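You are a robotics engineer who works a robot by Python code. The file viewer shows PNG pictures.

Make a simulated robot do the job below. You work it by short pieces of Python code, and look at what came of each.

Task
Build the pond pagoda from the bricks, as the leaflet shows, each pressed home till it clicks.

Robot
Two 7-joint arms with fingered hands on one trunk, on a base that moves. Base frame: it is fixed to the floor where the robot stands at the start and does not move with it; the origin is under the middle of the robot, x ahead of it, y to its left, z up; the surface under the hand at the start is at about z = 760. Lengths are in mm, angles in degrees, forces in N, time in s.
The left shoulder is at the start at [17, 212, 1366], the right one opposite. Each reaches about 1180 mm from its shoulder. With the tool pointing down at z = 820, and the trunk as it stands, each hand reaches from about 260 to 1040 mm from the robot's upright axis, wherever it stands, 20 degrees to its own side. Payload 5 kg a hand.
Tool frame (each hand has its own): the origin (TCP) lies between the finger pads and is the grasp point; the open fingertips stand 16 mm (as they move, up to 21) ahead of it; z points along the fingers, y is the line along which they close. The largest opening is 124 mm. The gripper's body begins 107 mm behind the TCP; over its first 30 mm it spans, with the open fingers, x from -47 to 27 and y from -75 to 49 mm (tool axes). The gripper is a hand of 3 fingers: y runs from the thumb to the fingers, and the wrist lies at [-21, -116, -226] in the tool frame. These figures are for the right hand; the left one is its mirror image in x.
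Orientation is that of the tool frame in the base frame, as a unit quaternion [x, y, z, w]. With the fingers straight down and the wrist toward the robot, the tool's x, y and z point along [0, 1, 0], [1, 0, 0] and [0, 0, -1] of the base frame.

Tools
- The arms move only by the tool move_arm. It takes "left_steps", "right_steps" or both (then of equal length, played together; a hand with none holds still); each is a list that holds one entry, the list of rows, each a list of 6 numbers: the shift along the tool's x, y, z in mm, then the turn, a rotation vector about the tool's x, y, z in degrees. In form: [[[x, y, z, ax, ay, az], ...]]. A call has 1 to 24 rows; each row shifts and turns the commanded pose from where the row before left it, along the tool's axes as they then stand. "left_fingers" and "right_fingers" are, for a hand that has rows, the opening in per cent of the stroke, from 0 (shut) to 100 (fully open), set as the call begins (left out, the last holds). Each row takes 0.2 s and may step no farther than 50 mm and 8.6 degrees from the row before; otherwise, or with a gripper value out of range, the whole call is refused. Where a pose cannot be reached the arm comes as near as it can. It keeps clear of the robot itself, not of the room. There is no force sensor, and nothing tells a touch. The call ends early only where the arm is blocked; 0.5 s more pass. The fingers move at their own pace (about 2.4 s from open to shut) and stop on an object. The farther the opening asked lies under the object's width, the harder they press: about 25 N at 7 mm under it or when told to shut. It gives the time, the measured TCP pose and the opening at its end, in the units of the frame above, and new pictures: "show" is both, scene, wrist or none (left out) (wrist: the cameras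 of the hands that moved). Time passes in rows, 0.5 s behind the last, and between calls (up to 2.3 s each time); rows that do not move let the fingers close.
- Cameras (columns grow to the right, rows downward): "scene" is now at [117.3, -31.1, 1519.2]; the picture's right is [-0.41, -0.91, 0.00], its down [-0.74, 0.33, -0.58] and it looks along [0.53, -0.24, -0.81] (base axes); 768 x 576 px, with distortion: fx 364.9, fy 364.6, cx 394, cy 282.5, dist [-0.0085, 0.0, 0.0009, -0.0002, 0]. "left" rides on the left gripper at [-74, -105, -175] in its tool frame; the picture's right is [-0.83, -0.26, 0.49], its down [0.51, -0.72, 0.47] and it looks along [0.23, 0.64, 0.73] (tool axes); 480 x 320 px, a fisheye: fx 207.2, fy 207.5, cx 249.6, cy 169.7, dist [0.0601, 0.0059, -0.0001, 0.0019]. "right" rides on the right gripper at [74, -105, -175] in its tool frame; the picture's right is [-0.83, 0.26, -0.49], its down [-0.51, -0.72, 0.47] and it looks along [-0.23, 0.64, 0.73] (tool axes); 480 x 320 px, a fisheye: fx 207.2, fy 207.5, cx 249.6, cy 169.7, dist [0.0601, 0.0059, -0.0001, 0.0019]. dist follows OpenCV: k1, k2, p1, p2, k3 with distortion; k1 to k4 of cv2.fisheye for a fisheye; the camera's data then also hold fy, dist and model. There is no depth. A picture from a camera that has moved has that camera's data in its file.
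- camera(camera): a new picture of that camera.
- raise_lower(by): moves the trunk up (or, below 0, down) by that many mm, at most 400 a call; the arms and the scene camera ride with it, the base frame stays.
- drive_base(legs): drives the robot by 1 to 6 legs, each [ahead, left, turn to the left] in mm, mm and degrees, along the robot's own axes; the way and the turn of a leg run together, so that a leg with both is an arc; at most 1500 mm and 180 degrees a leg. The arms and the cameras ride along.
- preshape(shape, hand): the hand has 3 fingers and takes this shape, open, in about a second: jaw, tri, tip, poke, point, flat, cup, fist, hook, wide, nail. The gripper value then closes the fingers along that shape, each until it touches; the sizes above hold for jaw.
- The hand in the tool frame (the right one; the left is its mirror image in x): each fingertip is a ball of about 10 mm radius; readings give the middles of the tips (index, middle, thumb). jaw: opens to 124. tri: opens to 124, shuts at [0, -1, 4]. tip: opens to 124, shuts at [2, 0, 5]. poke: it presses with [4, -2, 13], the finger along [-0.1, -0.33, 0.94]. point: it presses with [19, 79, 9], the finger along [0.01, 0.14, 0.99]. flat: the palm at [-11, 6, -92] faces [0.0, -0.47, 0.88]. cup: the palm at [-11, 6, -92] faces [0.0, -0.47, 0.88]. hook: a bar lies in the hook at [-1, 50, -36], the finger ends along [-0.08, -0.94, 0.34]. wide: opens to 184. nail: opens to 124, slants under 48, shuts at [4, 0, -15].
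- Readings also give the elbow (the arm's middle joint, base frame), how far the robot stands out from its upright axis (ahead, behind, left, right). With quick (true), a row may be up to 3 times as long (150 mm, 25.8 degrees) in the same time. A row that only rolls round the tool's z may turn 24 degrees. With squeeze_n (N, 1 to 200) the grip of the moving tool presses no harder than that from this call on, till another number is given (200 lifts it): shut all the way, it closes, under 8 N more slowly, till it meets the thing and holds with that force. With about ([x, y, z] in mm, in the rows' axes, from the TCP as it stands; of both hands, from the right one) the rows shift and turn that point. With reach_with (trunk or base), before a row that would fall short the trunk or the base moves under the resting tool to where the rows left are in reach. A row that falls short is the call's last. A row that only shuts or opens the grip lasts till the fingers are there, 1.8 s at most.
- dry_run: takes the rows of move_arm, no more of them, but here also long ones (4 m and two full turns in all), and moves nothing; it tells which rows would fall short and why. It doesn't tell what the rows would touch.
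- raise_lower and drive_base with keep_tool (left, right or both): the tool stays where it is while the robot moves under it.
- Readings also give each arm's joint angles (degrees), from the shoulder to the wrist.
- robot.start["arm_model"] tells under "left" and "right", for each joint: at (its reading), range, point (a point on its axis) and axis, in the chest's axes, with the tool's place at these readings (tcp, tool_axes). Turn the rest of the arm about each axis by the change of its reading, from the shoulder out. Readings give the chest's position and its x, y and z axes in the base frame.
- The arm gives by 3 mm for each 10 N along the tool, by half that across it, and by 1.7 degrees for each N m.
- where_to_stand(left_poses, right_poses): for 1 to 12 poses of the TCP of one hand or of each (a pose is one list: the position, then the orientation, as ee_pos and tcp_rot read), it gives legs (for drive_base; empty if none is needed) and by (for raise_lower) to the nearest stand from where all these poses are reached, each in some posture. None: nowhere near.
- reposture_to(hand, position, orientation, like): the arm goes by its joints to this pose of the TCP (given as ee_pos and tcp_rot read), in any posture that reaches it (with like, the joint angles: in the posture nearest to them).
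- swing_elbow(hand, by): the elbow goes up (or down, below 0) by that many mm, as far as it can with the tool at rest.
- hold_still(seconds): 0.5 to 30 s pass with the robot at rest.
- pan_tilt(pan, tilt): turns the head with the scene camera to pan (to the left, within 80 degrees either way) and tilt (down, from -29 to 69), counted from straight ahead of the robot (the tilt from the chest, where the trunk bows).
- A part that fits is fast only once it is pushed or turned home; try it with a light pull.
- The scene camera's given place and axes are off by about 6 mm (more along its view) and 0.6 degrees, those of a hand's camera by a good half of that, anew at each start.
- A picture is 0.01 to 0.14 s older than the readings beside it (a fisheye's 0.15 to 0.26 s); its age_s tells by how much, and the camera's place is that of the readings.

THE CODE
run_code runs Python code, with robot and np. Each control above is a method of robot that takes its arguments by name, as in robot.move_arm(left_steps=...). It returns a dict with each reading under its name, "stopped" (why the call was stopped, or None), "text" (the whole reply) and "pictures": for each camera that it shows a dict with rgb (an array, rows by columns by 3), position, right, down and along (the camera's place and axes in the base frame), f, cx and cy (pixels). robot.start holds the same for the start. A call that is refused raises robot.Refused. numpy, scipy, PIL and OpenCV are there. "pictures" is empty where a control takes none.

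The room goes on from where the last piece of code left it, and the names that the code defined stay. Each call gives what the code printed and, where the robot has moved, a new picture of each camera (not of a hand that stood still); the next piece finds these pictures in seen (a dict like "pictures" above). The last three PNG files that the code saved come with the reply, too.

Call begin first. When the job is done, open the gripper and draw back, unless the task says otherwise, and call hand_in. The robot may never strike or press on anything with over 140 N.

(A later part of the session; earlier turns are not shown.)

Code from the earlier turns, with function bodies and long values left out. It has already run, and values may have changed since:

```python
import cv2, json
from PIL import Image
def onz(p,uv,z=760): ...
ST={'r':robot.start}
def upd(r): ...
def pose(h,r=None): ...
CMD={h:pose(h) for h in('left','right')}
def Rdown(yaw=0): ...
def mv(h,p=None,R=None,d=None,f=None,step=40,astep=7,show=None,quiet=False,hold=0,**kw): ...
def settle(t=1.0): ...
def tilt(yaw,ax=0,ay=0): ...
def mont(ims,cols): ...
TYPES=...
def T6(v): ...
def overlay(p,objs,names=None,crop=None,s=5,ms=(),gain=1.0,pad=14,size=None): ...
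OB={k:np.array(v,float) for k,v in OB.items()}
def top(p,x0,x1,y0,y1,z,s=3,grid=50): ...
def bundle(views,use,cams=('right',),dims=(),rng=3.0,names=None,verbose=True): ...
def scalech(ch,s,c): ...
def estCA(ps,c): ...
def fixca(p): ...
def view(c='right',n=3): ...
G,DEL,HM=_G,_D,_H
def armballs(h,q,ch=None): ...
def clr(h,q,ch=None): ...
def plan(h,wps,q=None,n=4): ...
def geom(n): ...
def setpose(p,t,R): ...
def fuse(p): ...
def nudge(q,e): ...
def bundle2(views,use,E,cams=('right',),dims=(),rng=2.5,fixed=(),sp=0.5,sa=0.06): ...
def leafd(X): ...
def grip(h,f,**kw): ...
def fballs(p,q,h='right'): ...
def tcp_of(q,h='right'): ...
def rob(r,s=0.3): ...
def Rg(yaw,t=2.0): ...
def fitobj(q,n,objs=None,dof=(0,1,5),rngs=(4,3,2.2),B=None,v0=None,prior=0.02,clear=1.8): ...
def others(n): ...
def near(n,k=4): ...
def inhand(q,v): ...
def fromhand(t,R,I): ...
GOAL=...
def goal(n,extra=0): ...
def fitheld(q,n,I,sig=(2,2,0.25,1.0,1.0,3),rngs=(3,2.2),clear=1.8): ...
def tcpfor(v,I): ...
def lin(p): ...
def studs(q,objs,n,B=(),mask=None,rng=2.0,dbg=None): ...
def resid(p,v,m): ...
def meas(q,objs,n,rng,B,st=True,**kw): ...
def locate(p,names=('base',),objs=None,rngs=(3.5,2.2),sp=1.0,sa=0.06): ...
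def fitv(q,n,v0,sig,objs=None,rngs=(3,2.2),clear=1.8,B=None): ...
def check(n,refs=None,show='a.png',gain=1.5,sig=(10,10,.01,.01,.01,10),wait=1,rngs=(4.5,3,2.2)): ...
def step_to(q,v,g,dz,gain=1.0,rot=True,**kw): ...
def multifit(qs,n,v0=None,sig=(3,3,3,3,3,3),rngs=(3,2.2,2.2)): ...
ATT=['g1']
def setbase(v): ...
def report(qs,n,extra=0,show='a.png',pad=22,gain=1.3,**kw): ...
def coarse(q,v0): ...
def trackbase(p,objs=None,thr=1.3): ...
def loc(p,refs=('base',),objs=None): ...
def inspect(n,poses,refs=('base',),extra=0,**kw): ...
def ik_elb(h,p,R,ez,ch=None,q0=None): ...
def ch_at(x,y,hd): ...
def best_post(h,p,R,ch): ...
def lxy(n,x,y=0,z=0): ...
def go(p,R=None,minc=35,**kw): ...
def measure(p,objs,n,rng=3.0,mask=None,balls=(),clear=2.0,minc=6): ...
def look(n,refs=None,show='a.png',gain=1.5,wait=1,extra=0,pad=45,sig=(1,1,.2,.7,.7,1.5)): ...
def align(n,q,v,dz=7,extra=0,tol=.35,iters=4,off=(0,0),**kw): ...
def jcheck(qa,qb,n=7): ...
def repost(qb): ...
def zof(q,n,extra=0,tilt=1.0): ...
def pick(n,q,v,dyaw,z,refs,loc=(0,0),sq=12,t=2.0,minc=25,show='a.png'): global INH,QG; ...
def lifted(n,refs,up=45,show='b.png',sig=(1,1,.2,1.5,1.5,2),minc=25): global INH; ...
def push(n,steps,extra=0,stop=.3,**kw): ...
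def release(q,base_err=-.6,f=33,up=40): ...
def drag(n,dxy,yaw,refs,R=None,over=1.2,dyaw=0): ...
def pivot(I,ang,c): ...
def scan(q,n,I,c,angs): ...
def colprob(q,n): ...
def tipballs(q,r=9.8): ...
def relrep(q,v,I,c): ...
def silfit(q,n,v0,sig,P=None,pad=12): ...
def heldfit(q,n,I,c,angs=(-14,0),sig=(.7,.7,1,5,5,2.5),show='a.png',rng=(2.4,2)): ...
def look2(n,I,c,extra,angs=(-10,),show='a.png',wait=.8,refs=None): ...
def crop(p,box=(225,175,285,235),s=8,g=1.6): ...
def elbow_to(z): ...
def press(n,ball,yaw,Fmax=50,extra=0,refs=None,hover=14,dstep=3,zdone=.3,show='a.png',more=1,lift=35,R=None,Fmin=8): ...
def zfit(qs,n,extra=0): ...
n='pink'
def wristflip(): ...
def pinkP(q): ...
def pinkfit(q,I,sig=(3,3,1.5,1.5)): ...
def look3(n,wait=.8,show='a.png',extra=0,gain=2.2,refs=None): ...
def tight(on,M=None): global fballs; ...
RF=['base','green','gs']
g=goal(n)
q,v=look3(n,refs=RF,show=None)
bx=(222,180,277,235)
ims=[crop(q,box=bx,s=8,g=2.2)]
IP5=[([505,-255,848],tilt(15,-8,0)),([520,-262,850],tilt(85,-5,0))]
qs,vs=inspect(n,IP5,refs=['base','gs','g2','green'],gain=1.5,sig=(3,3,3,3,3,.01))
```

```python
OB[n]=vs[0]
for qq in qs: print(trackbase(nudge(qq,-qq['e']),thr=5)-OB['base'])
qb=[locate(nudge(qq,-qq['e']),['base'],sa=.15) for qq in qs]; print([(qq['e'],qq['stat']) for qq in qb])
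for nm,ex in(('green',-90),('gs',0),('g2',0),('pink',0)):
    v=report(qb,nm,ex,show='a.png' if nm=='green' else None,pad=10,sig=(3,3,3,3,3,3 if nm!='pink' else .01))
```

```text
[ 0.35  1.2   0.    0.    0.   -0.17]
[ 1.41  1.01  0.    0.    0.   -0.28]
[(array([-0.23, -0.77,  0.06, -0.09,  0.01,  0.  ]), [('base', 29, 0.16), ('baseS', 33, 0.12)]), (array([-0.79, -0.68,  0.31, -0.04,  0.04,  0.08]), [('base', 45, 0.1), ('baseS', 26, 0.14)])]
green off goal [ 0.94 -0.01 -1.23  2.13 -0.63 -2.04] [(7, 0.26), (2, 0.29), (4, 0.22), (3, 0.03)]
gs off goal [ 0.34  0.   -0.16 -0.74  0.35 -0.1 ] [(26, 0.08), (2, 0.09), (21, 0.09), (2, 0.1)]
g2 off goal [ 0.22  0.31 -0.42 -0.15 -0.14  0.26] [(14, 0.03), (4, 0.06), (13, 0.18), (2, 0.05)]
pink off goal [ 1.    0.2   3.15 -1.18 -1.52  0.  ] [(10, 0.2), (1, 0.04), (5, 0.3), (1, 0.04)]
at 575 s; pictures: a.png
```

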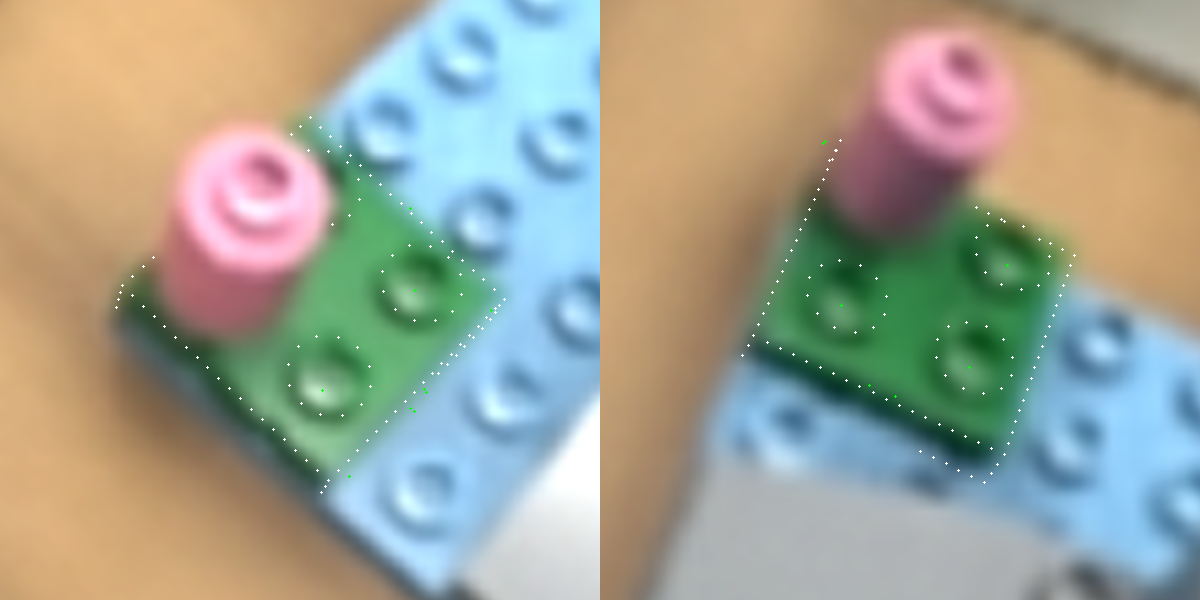

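```python
BALL=np.array([5,1.3,3.7])
mk=np.zeros((320,480),np.uint8)
cv2.fillPoly(mk,[np.array([(238,205),(245,196),(254,178),(275,143),(293,122),(305,110),(325,108),(480,160),(480,320),(405,320),(402,280),(340,214),(310,240),(290,262),(274,267),(260,258),(255,238),(244,230),(242,217)])],1)
MKK=cv2.dilate(mk,np.ones((3,3),np.uint8))>0
def press(n,ball,yaw,Fmax=50,extra=0,refs=None,hover=14,dstep=3,show='a.png',lift=35,R=None,Fmin=28,off=(0,0),zdone=.4):
    R=R or Rdown(yaw); refs=refs or ['base']+[k for k in ATT if k!=n]
    def tgt():
        g=goal(n,extra); g[2]=OB[n][2]; t,Rb=T6(g); return t+Rb.apply(ball)-R.apply(BALL)+[*off,0]
    tight(True,MKK)
    try:
        mv('right',tgt()+[0,0,hover],R,step=10,quiet=True); print(clr('right',ST['r']['right_joint angles']))
        settle(1); q=locate(view(n=2),refs,sp=1.5); err=tcp_of(q)[0]-CMD['right'][0]
        mv('right',tgt()+[0,0,4]-err,step=5,quiet=True)
        for i in range(4):
            settle(.8); q=locate(view(n=2),refs,sp=1.5); t=tcp_of(q)[0]; err=t-CMD['right'][0]; e=t-tgt()-[0,0,4]; print('aim err',e,'e',q['e'][:3],q['stat'])
            if np.abs(e[:2]).max()<.7 or i==3: break
            mv('right',d=-e*.75,quiet=True)
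        print(zof(q,n,extra)[:2]); z0=tgt()[2]-(OB[n][2]-goal(n)[2])
        mv('right',d=[0,0,-5-e[2]],step=4,quiet=True); hist=[]
        while True:
            settle(.6); q=locate(view(n=2),refs,sp=1.5); t=tcp_of(q)[0]; d,st,ms=zof(q,n,extra); F=(t-CMD['right'][0]-err)[2]*3.33; fo=t[2]-z0
            print('lat',(t-tgt())[:2],'finger over home',round(fo,2),'F',round(F),'part',d[2:5],st,'e',q['e'][:2]); hist.append((F,fo,d[2]))
            if st: OB[n][2]=goal(n)[2]+np.clip(d[2],0,4)
            if (fo<zdone or (st and d[2]<.3)) and F>Fmin: break
            if F+dstep*3.33>Fmax+4 or len(hist)>16: break
            if np.abs((t-tgt())[:2]).max()>3.5: print('finger slid'); break
            mv('right',d=[0,0,-dstep],step=4,quiet=True)
        if show: Image.fromarray(overlay(q,{**OB,n:goal(n,extra)+d},[n],size=800,pad=35,gain=1.8,ms=ms+q['ms'])).save(show)
        mv('right',d=[0,0,F/3.33+7],step=2,quiet=True); mv('right',d=[0,0,lift],step=12,quiet=True)
    finally: tight(False)
    return hist
elbow_to(1020)
go([495,-225,860],Rdown(18),step=20,quiet=True); go([468,-185,850],Rdown(12),step=15,quiet=True,minc=12)
h=press(n,[0,0,23.2+8.8],12,Fmax=38,dstep=2,off=(.4,0),hover=12,lift=25)
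```

```text
elbow [-13.9, 41.5, 10.0, 125.0, 74.4, -70.9, -52.3] [157.1, -637.9, 1026.5] [1.8 0.9 0.1]
    (66, 'fing', 'wall', 305, 'table', 176) [13.4, -452.8, 935.5]
    (27, 'fing', 'wall', 330, 'table', 185) [2.9, -454.1, 941.2]
(26, 'fing', 'wall', 335, 'table', 172)
aim err [ 0.99  0.66 -0.88] e [-1.06 -1.23 -0.24] [('base', 21, 0.05), ('gs', 1, 0.29)]
aim err [-0.14  0.55  0.3 ] e [-0.57 -0.37 -0.05] [('base', 20, 0.05)]
(array([ 0.01,  0.02,  6.16, -0.06,  0.02, -0.  ]), [('E', 3, 0.19)])
lat [ 0.2  -0.93] finger over home 1.28 F -3 part [ 4.94 -0.05  0.01] [('E', 3, 0.09)] e [-0.44 -0.79]
lat [-0.55 -0.52] finger over home 1.74 F 5 part [ 5.81 -0.01  0.01] [('E', 2, 0.1)] e [-0.07 -1.05]
lat [-0.18 -0.57] finger over home -0.24 F 5 part [ 5.12 -0.01  0.  ] [('E', 2, 0.14)] e [-1.24 -0.43]
lat [ 0.52 -2.26] finger over home -1.31 F 8 part [ 3.5  0.  -0. ] [] e [ 0.04 -2.07]
lat [ 0.13 -1.75] finger over home -2.52 F 11 part [ 3.39  0.01 -0.01] [('E', 2, 2.01)] e [-0.29 -2.34]
lat [ 0.25 -1.32] finger over home -2.94 F 16 part [ 2.64  0.02 -0.01] [('E', 2, 1.58)] e [-0.33 -2.17]
lat [0.7  0.93] finger over home -2.55 F 24 part [ 0.69  0.11 -0.05] [('E', 3, 0.26)] e [ 0.38 -0.86]
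lat [ 0.66 -0.56] finger over home -3.5 F 28 part [-0.31  0.06 -0.03] [('E', 3, 1.17)] e [-0.06 -1.53]
lat [4.46 0.87] finger over home -4.31 F 32 part [-0.65  0.04 -0.02] [('E', 3, 1.42)] e [ 1.   -0.19]
at 601 s; pictures: scene, right, a.png
```

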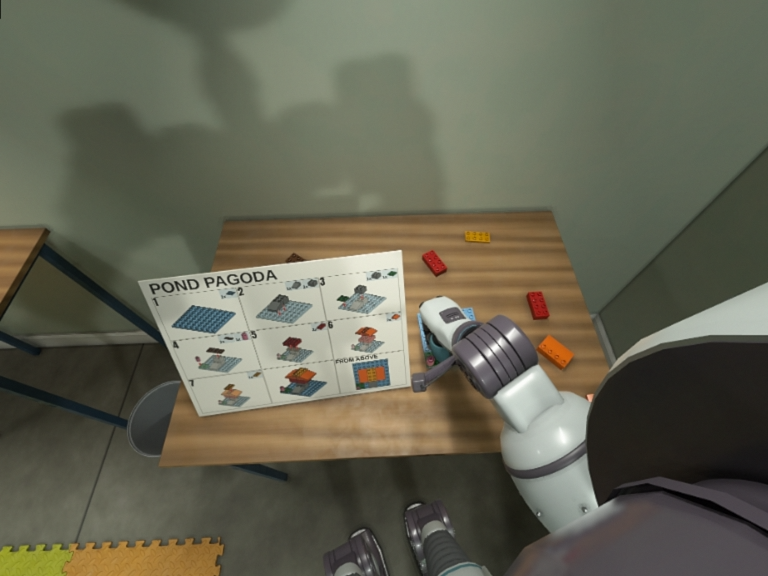

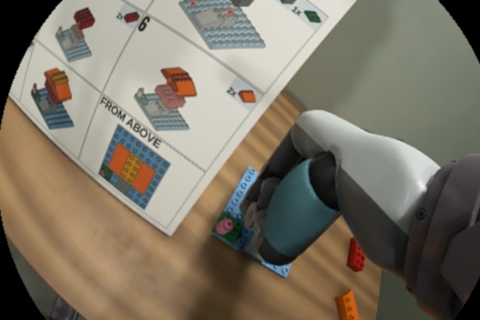

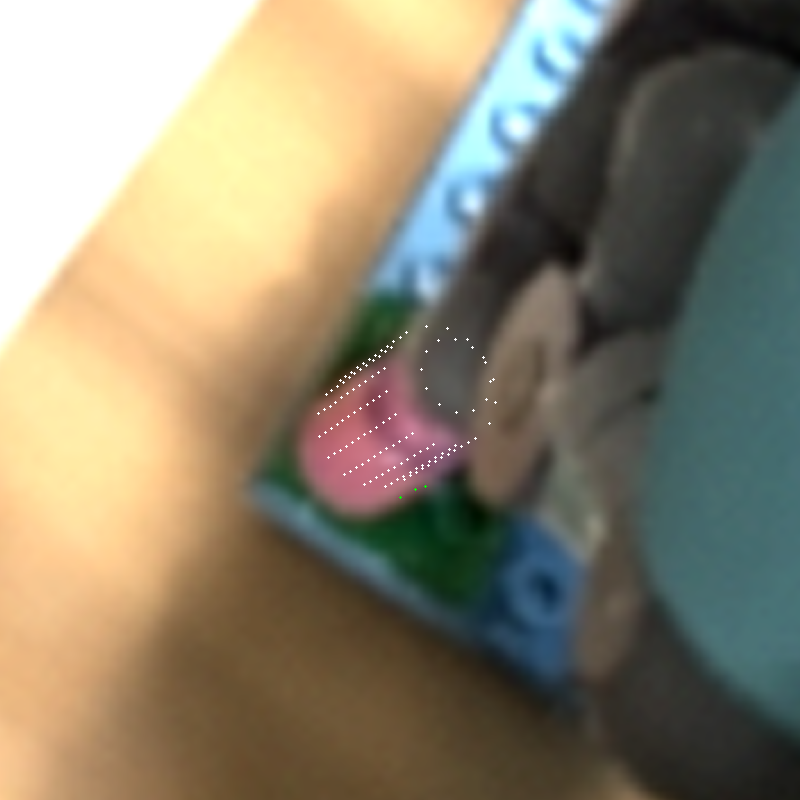

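```python
mv('right',d=[0,0,10],quiet=True); OB[n]=goal(n)+[0,0,.5,0,0,0]
qs,vs=inspect(n,IP5,refs=['base','gs','g2'],gain=1.5,sig=(3,3,3,3,3,.01)); print(OB['base']); zfit(qs,n); zfit(qs,'green',-90)
```

```text
plate moved [-9.17  2.86  3.14] (np.int64(25), 31)
[(array([0.12, 0.06, 0.26]), [('base', 38, 0.12), ('baseS', 33, 0.12), ('gs', 31, 0.2), ('gsS', 2, 0.1), ('g2', 11, 0.1), ('g2S', 4, 0.21)]), (array([ 0.31, -0.98, -0.2 ]), [('base', 47, 0.07), ('baseS', 27, 0.18), ('gs', 20, 0.06), ('gsS', 2, 0.15), ('g2', 22, 0.22), ('g2S', 2, 0.09)])]
pink off goal [-0.77 -0.67  0.1  -0.77  1.48 -0.  ] [(5, 0.14), (1, 0.04), (7, 0.04), (1, 0.05)]
[ 513.02 -229.68  761.51    0.      0.      4.35]
   pink z over home -0.29 [(4, 0.43), (1, 0.08)]
   pink z over home -0.05 [(6, 0.26), (1, 0.15)]
   green z over home -1.01 [(10, 0.21), (2, 0.11)]
   green z over home -1.07 [(3, 0.08), (3, 0.11)]
at 608 s; pictures: scene, right, a.png
```

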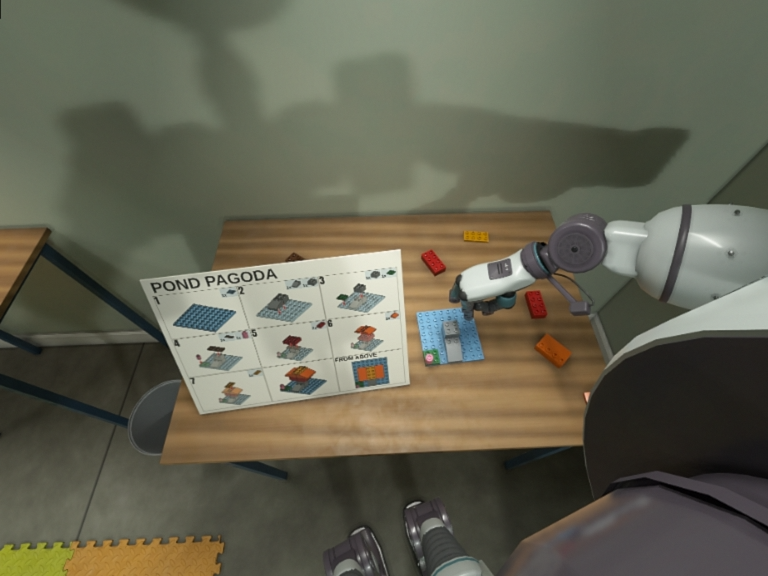

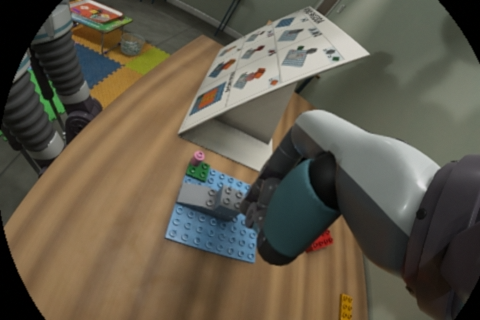

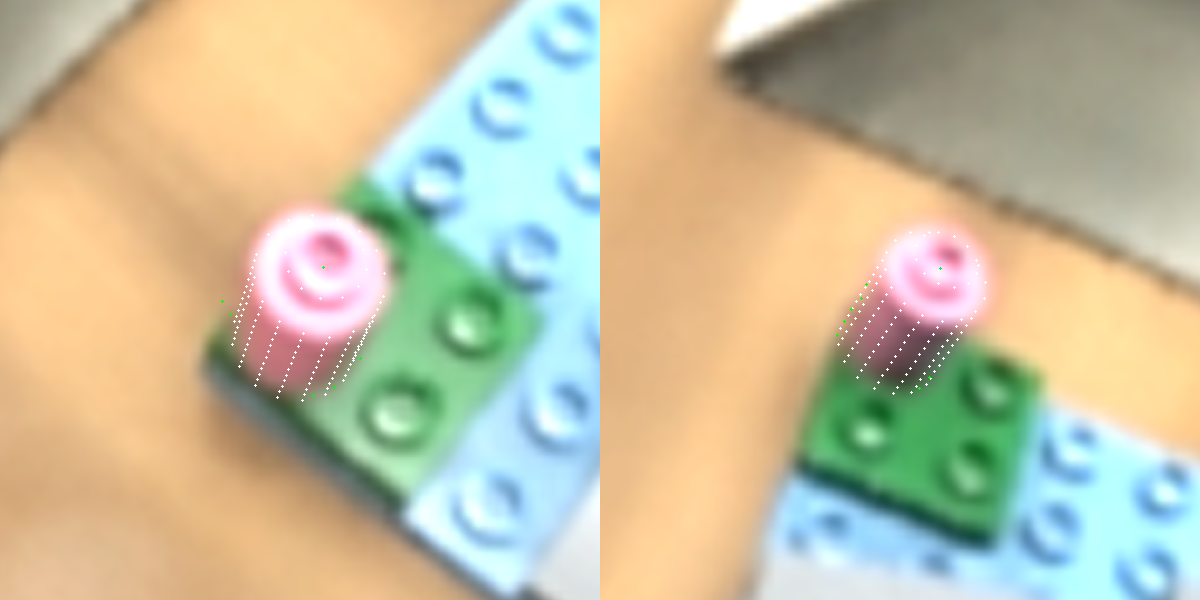

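```python
OB[n]=goal(n); n='brown'
go([620,-290,880],Rdown(90),step=25,quiet=True); go([715,-200,870],Rdown(105),step=25)
pd=lxy(n,-16,0,15.4); tg=pd-Rdown(112).apply(BALL); print(pd,tg)
for ez in(1120,1200,1280):
    q_,e,pts=ik_elb('right',tg,Rdown(112),ez,q0=[70,25,-90,70,110,-60,-80]); print(q_.round(),round(e,1),pts[3].round(),clr('right',q_))
pl=view('left'); Image.fromarray(cv2.resize(pl['rgb'],None,fx=2,fy=2)).save('a.png')
```

```text
(122, 'fing', 'wall', 196, 'table', 288) [327.3, -708.1, 1196.5]
right at [ 716.8 -199.5  870.4] err [1.8 0.5 0.4] aerr [-0.1  -0.13 -0.41] w 0.0 j [33.5, 51.5, -30.3, 95.8, 88.4, -75.6, -65.4]
    (140, 'hand', 'wall', 72, 'table', 256) [419.0, -583.1, 1093.6]
[715.65 110.56 776.91] [720.78 111.22 780.61]
[ 64.  28. -76.  71.  95. -56. -63.] 0.0 [ 559. -353. 1120.] (51, 'fore', 'wall', 53, 'table', 188)
[  78.   28. -100.   71.  115.  -43.  -68.] 0.0 [ 600. -341. 1200.] (82, 'fore', 'wall', 53, 'table', 188)
[  91.   23. -125.   71.  145.  -33.  -82.] 0.0 [ 624. -298. 1280.] (103, 'fore', 'wall', 53, 'table', 188)
at 611 s; pictures: scene, right, a.png
```

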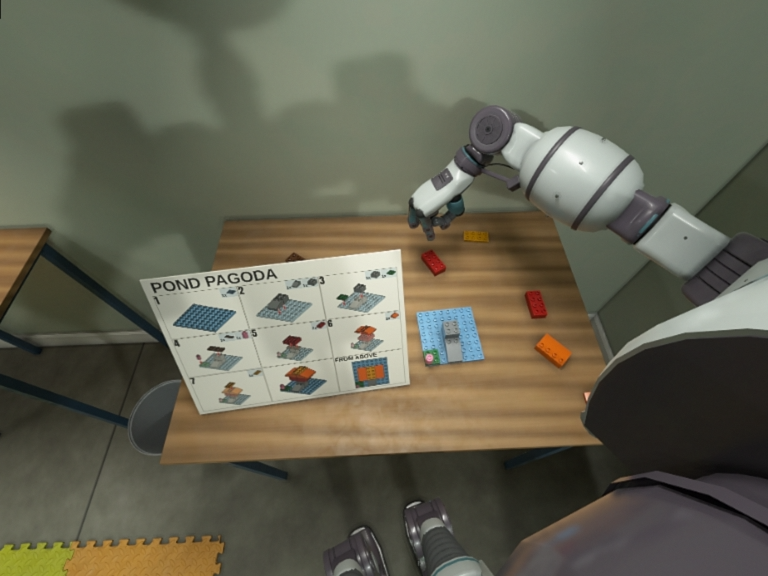

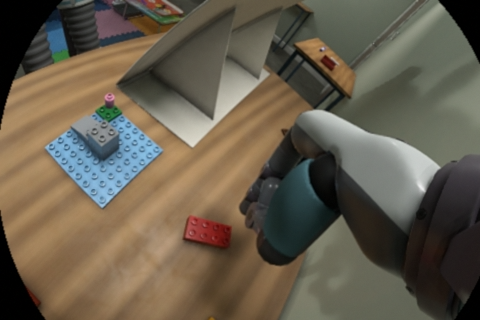

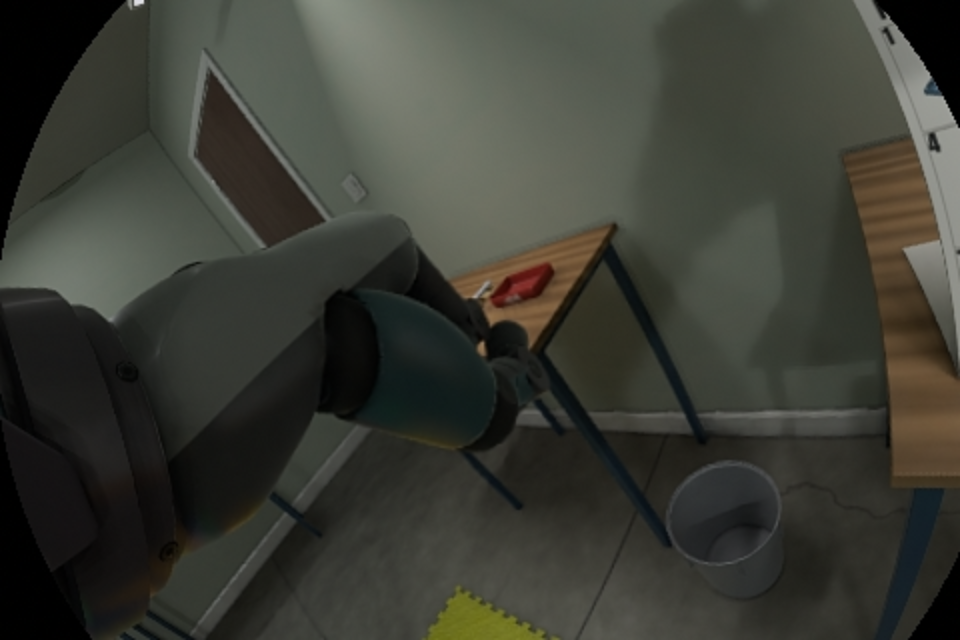

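```python
print('wall foot',onz(pl,[(400,218),(320,217)],0),'table edge',onz(pl,(422,77),760))
elbow_to(1240)
W=[([715,-50,850],Rdown(110)),([tg[0],tg[1]-30,830],Rdown(112)),(tg+[0,0,25],Rdown(112))]; plan('right',W)
for w in W: go(*w,step=20,minc=45)
q,v,k=check(n,refs=['base'])
```

```text
wall foot [[ 872.8   557.39    0.  ]
 [ 868.18 1100.01    0.  ]] table edge [889.02 332.32 760.  ]
elbow [65.8, 64.4, -78.0, 96.4, 108.8, -53.5, -68.7] [483.2, -618.6, 1236.2] [ 0.5  0.7 -0.4]
[715. -50. 850.] q [ 69.  49. -81.  91. 103. -54. -62.] e 0.0 elb [ 547. -512. 1195.] end (106, 'cam', 'wall', 62, 'table', 258) worst (103, 'fing')
[720.78  81.22 830.  ] q [ 71.  34. -82.  80. 100. -54. -60.] e 0.0 elb [ 581. -395. 1168.] end (87, 'fore', 'wall', 53, 'table', 238) worst (87, 'fore')
[720.78 111.22 805.61] q [ 70.  30. -83.  75. 100. -53. -61.] e 0.0 elb [ 581. -362. 1154.] end (73, 'fore', 'wall', 53, 'table', 213) worst (73, 'fore')
right at [718.3 -49.9 849.2] err [ 3.3  0.1 -0.8] aerr [-0.23 -0.04 -0.44] w 0.0 j [69.6, 48.8, -80.9, 90.4, 102.5, -54.1, -61.8]
    (109, 'cam', 'wall', 58, 'table', 257) [548.0, -510.3, 1195.7]
right at [722.5  80.  830.2] err [ 1.72 -1.22  0.2 ] aerr [-0.43 -0.2   0.01] w 0.0 j [71.4, 34.2, -82.4, 79.7, 99.7, -54.2, -59.5]
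    (90, 'fore', 'wall', 50, 'table', 239) [581.6, -396.8, 1165.8]
right at [725.1 111.  805.4] err [ 4.32 -0.22 -0.21] aerr [-0.43 -0.2   0.01] w 0.0 j [70.2, 29.7, -82.2, 74.4, 99.0, -53.5, -60.9]
    (75, 'fore', 'wall', 48, 'table', 213) [582.6, -362.8, 1151.9]
tcp [724.51 110.3  805.53] -cmd [ 3.73 -0.92 -0.09] e [0. 0. 0.] [] 
   brown [727.09 124.09 761.51  -0.    -0.    51.97] moved [1.57 0.93 0.   0.   0.   0.04] [('E', 26, 0.1), ('S', 2, 0.06)]
at 619 s; pictures: scene, right, a.png
```

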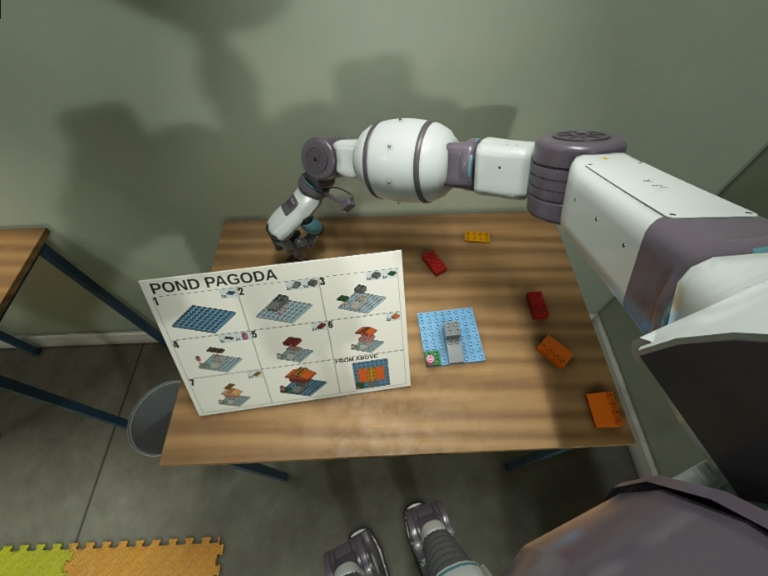

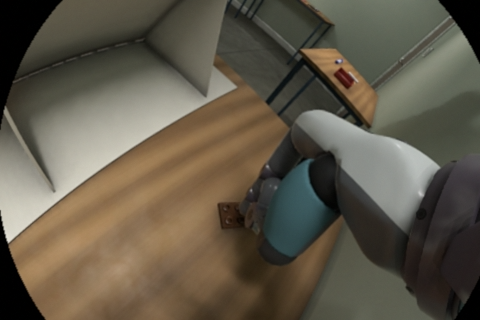

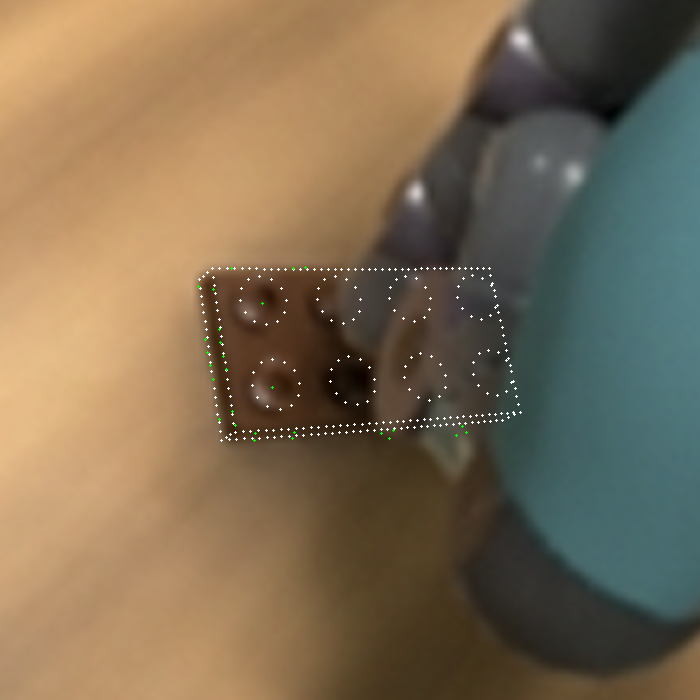

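```python
OB[n]=v; CMD['right']=(tcp_of(q)[0],tcp_of(q)[1])
def drag2(n,locxy,dxy,R,R1=None,over=1.0,minc=30):
    tg=lxy(n,locxy[0],locxy[1],G[TYPES[n][2]]+9)-R.apply(BALL)
    go(tg+[0,0,8],R,step=8,quiet=True,minc=minc); settle(1); q=locate(view(n=2),['base']); err=tcp_of(q)[0]-CMD['right'][0]
    mv('right',tg-err+[0,0,-over],step=3,quiet=True); settle(.7); q=locate(view(n=2),['base']); print('contact',tcp_of(q)[0]-tg,'load',(tcp_of(q)[0]-CMD['right'][0]-err)[2]*3.3)
    R1=R1 or R; c=CMD['right'][0]+R.apply(BALL)+[*dxy,0]-R1.apply(BALL)
    go(c,R1,step=6,astep=3,quiet=True,minc=minc); settle(.5); print('load',(pose('right')[0]-CMD['right'][0]-err)[2]*3.3)
    mv('right',d=[0,0,8],step=2,quiet=True); mv('right',d=[0,0,25],step=10,quiet=True)
p0=lxy(n,-16)
drag2(n,(-16,0),(-45,-18),Rdown(112),Rdown(100),minc=25)
go(CMD['right'][0]+[40,-25,10],Rdown(108),step=15,quiet=True); settle(1); p=view(); q=locate(p,['base'])
def findyaw(q,n,cands):
    best=None
    for v0 in cands:
        v,ms,st=fitv(q,n,v0,(10,10,.01,.01,.01,10),rngs=(4.5,3,2.2))
        sc=sum((m['w'].repeat(2 if 'si' in m else 1)*np.exp(-(resid(q,v,m)/.3)**2)).sum()*(2 if 'si' in m else 1) for m in ms)
        if best is None or sc>best[0]: best=(sc,v,ms,st)
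    print(best[0],best[1],best[3]); return best[1],best[2]
pe=p0+[-45,-18,0]
v,ms=findyaw(q,n,[np.r_[pe+16*np.array([np.cos(np.radians(a)),np.sin(np.radians(a)),0]),0,0,a] for a in range(20,56,7)])
Image.fromarray(overlay(q,{**OB,n:v},[n],size=700,pad=25,ms=ms,gain=1.6)).save('a.png')
```

```text
(64, 'fore', 'wall', 52, 'table', 196) [574.8, -352.9, 1141.7]
contact [-0.07 -1.1   1.27] load 7.490309307767904
    (34, 'fore', 'wall', 118, 'table', 188) [568.6, -408.9, 1146.6]
load 3.918431516847147
    (85, 'fore', 'wall', 62, 'table', 231) [576.0, -415.5, 1165.2]
25.95514139643977 [685.34 106.02 761.51   0.    -0.    46.43] [('E', 31, 0.03), ('S', 7, 0.32)]
at 630 s; pictures: scene, right, a.png
```

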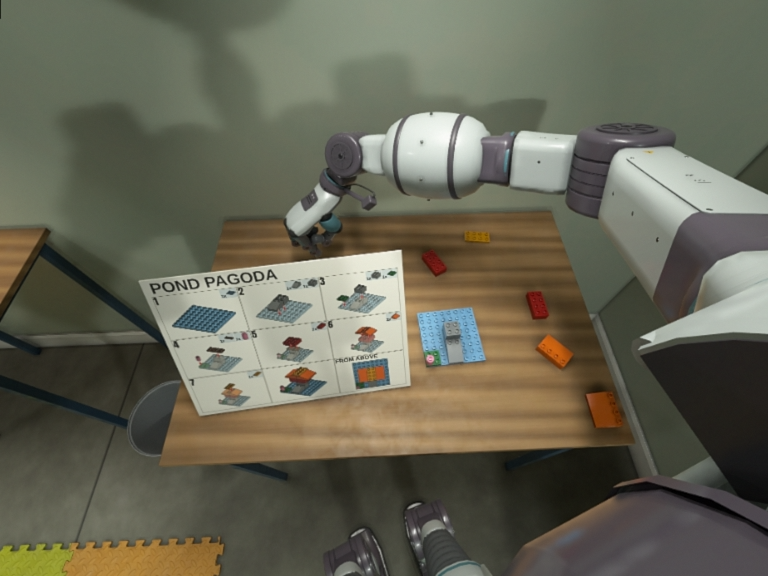

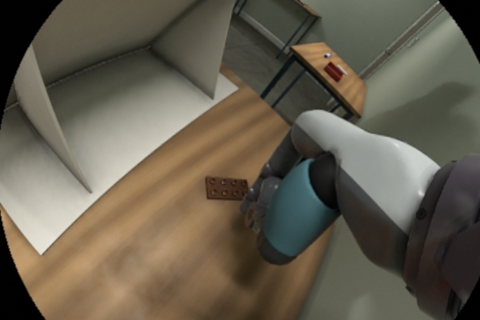

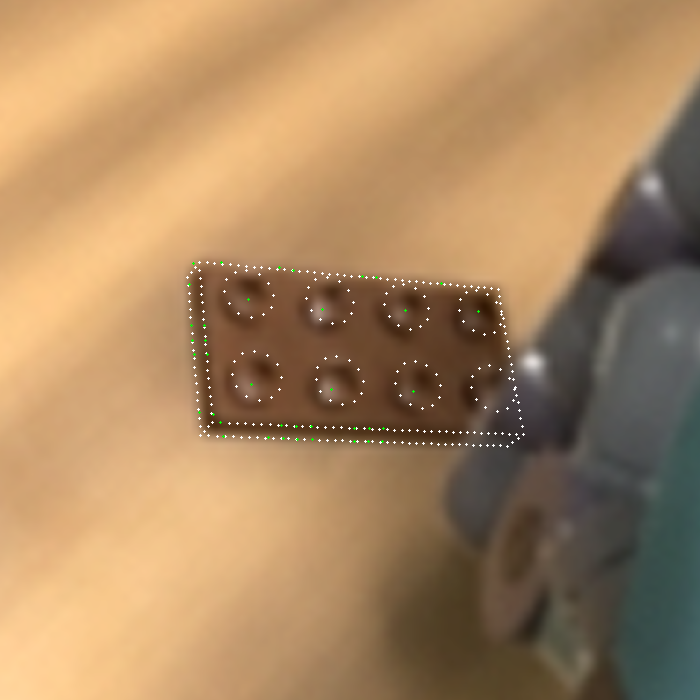

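```python
OB[n]=v
plan('right',[(lxy(n,0,0,15.4)-Rdown(120).apply(BALL),Rdown(120)),([672,-110,780],Rdown(84))])
drag2(n,(0,0),(667-v[0],-112-v[1]),Rdown(120),Rdown(84),over=.3,minc=25)
go(CMD['right'][0]+[35,-25,10],Rdown(95),step=15,quiet=True); settle(1); p=view(); q=loc(p,['base','g2','gs'])
v,ms=findyaw(q,n,[np.r_[667,-112,G['tz'],0,0,a] for a in range(5,48,7)])
Image.fromarray(overlay(q,{**OB,n:v},[n],size=700,pad=25,ms=ms,gain=1.6)).save('a.png')
```

```text
[690.32 107.39 780.61] q [ 68.  29. -83.  75. 101. -55. -68.] e 0.0 elb [ 574. -358. 1140.] end (54, 'fore', 'wall', 70, 'table', 188) worst (54, 'fore')
[ 672. -110.  780.] q [ 61.  58. -84. 101.  82. -33. -30.] e 0.0 elb [ 494. -585. 1189.] end (77, 'cam', 'wall', 156, 'table', 188) worst (59, 'fore')
    (57, 'fore', 'wall', 70, 'table', 196) [577.8, -361.7, 1145.2]
contact [0.37 0.54 0.41] load 2.3585693807399024
    (80, 'cam', 'wall', 157, 'table', 188) [495.0, -588.8, 1193.9]
load 4.2483292197115015
    (112, 'fing', 'wall', 99, 'table', 231) [500.9, -590.2, 1212.8]
   plate moved [ 0.15  1.35 -0.02] (np.int64(34), 35)
33.84720304123934 [ 666.82 -108.74  761.51    0.     -0.     18.63] [('E', 41, 0.04), ('S', 8, 0.64)]
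at 647 s; pictures: scene, right, a.png
```

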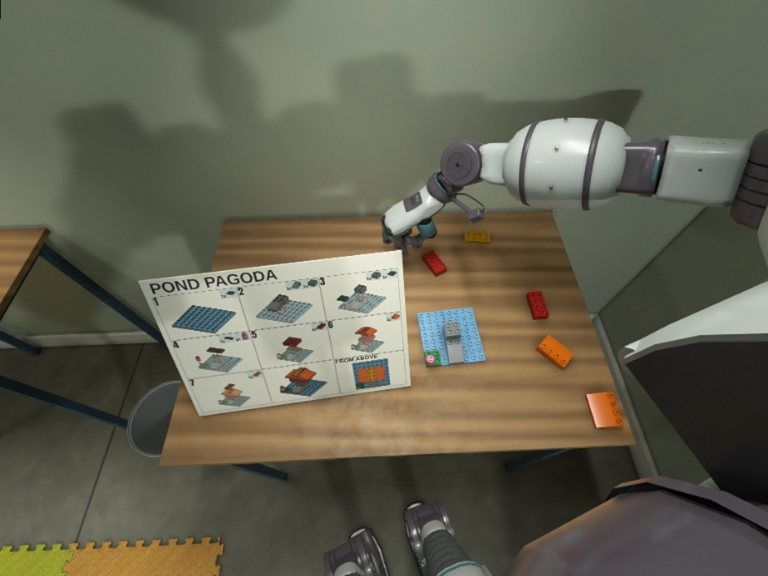

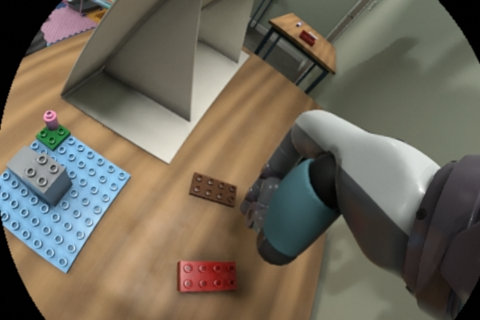

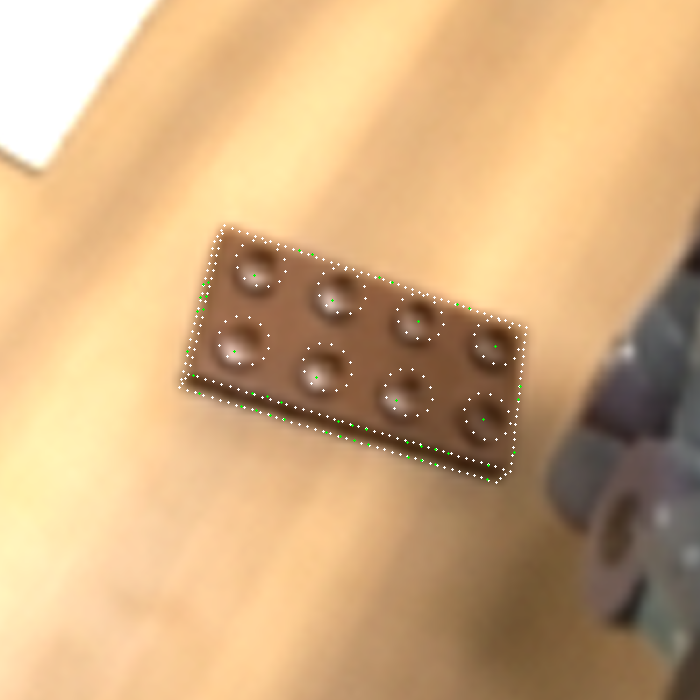

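```python
OB['brown']=v
print(OB)
print(GOAL)
print(ATT)
import types, dis
fn=[k for k,f in globals().items() if isinstance(f,types.FunctionType)]
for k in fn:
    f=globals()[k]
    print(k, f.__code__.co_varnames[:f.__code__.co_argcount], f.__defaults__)
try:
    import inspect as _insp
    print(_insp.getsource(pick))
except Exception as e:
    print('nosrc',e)
```

```text
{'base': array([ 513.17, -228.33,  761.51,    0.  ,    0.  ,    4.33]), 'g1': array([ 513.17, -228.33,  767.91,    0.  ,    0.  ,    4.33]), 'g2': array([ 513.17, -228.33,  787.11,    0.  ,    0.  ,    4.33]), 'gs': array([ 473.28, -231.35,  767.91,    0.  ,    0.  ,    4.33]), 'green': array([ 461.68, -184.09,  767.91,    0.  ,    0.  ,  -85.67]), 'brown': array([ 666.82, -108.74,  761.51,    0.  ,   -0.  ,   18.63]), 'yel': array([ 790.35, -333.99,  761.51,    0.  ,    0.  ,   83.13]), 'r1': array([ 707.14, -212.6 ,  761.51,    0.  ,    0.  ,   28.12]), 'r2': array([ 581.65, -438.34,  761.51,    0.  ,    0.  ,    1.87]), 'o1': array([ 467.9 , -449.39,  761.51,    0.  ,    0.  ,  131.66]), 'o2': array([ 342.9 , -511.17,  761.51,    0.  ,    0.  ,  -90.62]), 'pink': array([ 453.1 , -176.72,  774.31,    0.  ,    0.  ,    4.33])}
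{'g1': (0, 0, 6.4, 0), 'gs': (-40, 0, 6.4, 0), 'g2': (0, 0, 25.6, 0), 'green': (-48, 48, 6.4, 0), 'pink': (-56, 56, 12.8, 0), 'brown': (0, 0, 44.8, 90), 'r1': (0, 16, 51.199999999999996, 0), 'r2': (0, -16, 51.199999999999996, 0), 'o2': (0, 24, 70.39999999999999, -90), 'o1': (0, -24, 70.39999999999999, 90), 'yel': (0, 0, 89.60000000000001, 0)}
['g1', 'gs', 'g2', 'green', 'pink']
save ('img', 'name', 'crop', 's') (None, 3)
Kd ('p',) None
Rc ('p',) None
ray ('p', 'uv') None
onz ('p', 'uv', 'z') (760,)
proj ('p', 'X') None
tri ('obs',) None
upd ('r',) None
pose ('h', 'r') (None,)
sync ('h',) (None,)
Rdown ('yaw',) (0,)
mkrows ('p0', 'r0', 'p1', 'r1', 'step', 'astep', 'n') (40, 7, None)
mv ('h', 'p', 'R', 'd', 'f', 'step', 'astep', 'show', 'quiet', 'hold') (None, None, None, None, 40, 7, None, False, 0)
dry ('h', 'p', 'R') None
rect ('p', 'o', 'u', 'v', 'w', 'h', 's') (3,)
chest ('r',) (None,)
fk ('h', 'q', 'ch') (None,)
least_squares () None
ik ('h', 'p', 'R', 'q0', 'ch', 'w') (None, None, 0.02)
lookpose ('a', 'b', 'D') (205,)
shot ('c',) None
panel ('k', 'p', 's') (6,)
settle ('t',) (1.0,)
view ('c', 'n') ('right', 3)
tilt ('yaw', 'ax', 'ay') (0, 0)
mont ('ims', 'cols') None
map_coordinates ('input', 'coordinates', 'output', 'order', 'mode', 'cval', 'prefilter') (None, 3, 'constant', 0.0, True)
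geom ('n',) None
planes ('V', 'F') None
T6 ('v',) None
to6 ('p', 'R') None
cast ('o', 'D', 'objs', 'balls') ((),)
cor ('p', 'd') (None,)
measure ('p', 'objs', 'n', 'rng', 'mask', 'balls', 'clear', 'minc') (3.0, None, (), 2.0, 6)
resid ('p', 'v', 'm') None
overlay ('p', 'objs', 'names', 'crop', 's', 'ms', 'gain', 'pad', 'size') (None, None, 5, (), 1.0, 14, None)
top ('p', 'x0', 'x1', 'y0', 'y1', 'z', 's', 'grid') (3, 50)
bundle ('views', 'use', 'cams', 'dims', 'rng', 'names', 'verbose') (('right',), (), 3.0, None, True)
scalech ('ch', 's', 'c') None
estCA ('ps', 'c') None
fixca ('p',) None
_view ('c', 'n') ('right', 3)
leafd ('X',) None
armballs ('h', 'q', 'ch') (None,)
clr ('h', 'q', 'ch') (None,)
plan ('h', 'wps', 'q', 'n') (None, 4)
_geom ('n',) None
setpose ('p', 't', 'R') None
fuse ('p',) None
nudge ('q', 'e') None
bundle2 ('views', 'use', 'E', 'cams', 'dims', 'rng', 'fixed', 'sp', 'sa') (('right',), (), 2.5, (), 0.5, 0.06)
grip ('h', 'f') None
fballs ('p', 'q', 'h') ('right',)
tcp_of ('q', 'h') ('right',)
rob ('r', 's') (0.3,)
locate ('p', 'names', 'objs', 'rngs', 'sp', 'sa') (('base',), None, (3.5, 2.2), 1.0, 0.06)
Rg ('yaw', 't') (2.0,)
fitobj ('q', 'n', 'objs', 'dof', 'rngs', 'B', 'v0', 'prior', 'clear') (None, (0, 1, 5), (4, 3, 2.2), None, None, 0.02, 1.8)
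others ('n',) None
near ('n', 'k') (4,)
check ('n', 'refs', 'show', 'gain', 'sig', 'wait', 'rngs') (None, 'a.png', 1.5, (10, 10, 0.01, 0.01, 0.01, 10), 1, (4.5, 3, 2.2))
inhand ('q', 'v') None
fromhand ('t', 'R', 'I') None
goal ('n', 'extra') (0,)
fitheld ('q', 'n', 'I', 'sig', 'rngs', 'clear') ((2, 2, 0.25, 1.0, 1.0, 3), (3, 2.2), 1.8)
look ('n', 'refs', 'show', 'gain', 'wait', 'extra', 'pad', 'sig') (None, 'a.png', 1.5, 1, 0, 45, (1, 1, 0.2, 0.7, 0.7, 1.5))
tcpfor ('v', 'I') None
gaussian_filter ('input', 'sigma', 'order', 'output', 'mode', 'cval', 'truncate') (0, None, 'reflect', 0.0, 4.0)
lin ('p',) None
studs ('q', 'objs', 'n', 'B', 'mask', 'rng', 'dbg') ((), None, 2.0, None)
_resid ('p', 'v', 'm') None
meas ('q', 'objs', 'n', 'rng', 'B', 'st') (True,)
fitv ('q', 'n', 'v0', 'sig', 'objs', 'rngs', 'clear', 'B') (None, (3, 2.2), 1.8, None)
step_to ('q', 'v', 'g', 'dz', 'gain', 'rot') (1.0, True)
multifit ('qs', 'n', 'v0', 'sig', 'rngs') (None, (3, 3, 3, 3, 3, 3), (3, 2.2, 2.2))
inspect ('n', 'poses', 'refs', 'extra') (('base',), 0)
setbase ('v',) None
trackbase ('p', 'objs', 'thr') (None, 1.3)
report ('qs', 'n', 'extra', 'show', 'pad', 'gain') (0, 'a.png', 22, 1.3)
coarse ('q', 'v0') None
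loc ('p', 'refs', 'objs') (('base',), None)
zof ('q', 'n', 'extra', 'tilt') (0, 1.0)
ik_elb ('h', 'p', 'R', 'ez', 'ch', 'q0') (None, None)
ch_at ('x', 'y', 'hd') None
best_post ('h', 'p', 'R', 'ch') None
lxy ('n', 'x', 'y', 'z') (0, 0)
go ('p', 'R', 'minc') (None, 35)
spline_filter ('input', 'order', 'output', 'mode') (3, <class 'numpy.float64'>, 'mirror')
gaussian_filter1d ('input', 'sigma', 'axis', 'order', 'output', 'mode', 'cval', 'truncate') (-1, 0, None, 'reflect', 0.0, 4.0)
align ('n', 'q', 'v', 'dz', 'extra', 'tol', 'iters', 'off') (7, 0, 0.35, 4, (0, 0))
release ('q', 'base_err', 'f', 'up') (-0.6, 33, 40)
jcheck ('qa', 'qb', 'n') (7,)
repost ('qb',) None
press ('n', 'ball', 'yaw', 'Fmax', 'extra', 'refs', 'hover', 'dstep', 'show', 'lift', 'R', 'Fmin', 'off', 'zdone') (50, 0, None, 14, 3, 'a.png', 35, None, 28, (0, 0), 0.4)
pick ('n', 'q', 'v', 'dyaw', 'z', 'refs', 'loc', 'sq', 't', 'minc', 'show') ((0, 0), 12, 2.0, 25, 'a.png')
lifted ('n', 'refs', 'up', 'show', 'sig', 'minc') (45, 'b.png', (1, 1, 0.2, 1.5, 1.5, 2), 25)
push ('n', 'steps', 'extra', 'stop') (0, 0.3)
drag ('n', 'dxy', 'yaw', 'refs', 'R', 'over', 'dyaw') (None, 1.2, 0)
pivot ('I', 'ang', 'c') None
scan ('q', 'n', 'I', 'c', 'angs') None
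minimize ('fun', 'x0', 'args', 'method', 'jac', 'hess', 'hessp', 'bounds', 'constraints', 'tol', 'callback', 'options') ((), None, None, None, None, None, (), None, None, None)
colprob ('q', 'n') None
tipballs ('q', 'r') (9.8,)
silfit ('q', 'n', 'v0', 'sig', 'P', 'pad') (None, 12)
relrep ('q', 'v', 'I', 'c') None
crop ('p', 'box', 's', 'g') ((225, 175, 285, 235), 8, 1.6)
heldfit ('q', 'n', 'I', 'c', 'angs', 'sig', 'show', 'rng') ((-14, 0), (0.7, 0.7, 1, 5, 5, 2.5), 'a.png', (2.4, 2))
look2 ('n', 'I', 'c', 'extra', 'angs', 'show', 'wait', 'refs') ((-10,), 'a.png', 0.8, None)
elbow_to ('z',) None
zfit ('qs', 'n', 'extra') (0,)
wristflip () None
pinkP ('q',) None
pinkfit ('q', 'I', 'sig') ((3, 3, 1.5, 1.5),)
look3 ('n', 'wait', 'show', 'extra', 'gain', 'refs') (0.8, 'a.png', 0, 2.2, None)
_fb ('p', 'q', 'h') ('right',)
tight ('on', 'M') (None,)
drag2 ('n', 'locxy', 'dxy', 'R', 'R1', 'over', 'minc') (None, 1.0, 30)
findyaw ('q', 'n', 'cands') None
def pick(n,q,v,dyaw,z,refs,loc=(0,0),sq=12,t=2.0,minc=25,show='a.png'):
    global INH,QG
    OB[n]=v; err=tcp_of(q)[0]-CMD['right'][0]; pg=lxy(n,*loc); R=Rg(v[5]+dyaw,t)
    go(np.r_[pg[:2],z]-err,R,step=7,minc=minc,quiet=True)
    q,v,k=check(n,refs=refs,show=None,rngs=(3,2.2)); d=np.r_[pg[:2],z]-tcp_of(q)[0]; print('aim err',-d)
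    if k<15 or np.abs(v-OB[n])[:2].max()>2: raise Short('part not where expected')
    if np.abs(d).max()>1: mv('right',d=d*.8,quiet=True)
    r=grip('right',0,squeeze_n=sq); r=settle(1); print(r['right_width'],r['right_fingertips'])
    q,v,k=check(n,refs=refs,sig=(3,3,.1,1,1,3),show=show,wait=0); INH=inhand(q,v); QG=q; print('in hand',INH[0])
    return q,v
at 647 s; pictures: none, as the robot has not moved
```

```python
r=robot.camera(camera='scene'); p=r['pictures']['scene']; Image.fromarray(cv2.resize(p['rgb'],None,fx=1.6,fy=1.6,interpolation=cv2.INTER_CUBIC)).save('a.png')
r=robot.camera(camera='right'); p=r['pictures']['right']; Image.fromarray(cv2.resize(p['rgb'],None,fx=2.4,fy=2.4,interpolation=cv2.INTER_CUBIC)).save('b.png')
print(ST['r']['text'])
```

```text
t: 647.0
left_ee_pos: [176.3, 520.3, 949.1]
left_tcp_rot: [0.417, 0.883, 0.196, 0.092]
left_width: 0.0
left_shape: fist
left_fingertips: [[-7.6, -5.6, -68.6], [14.0, -8.0, -69.6], [-26.9, 20.0, -23.1]]
left_joint angles: [-58.0, 36.6, 39.4, 137.8, 0.9, -30.2, 58.0]
left_elbow: [-404.2, 275.6, 1205.9]
right_ee_pos: [705.8, -139.3, 823.2]
right_tcp_rot: [-0.044, 0.999, 0.001, 0.0]
right_width: 0.0
right_shape: poke
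right_fingertips: [[4.3, 1.0, 3.4], [-12.9, -5.5, -56.6], [7.5, -3.9, -50.0]]
right_joint angles: [65.1, 59.7, -82.0, 97.2, 100.0, -42.8, -53.3]
right_elbow: [500.9, -590.2, 1212.8]
trunk travel left (down, up): [-549.0, 15.0]
robot x, y, heading: [68.3, -100.6, 19.5]
stands out: [644.0, 402.0, 627.0, 691.0]
chest position: [66.9, -101.6, 1369.1]
chest axes: [[0.9259, 0.3313, -0.1814], [-0.3369, 0.9415, 0.0], [0.1707, 0.0611, 0.9834]]
head pan, tilt: [-22.1, 58.1]
at 647 s; pictures: a.png, b.png
```

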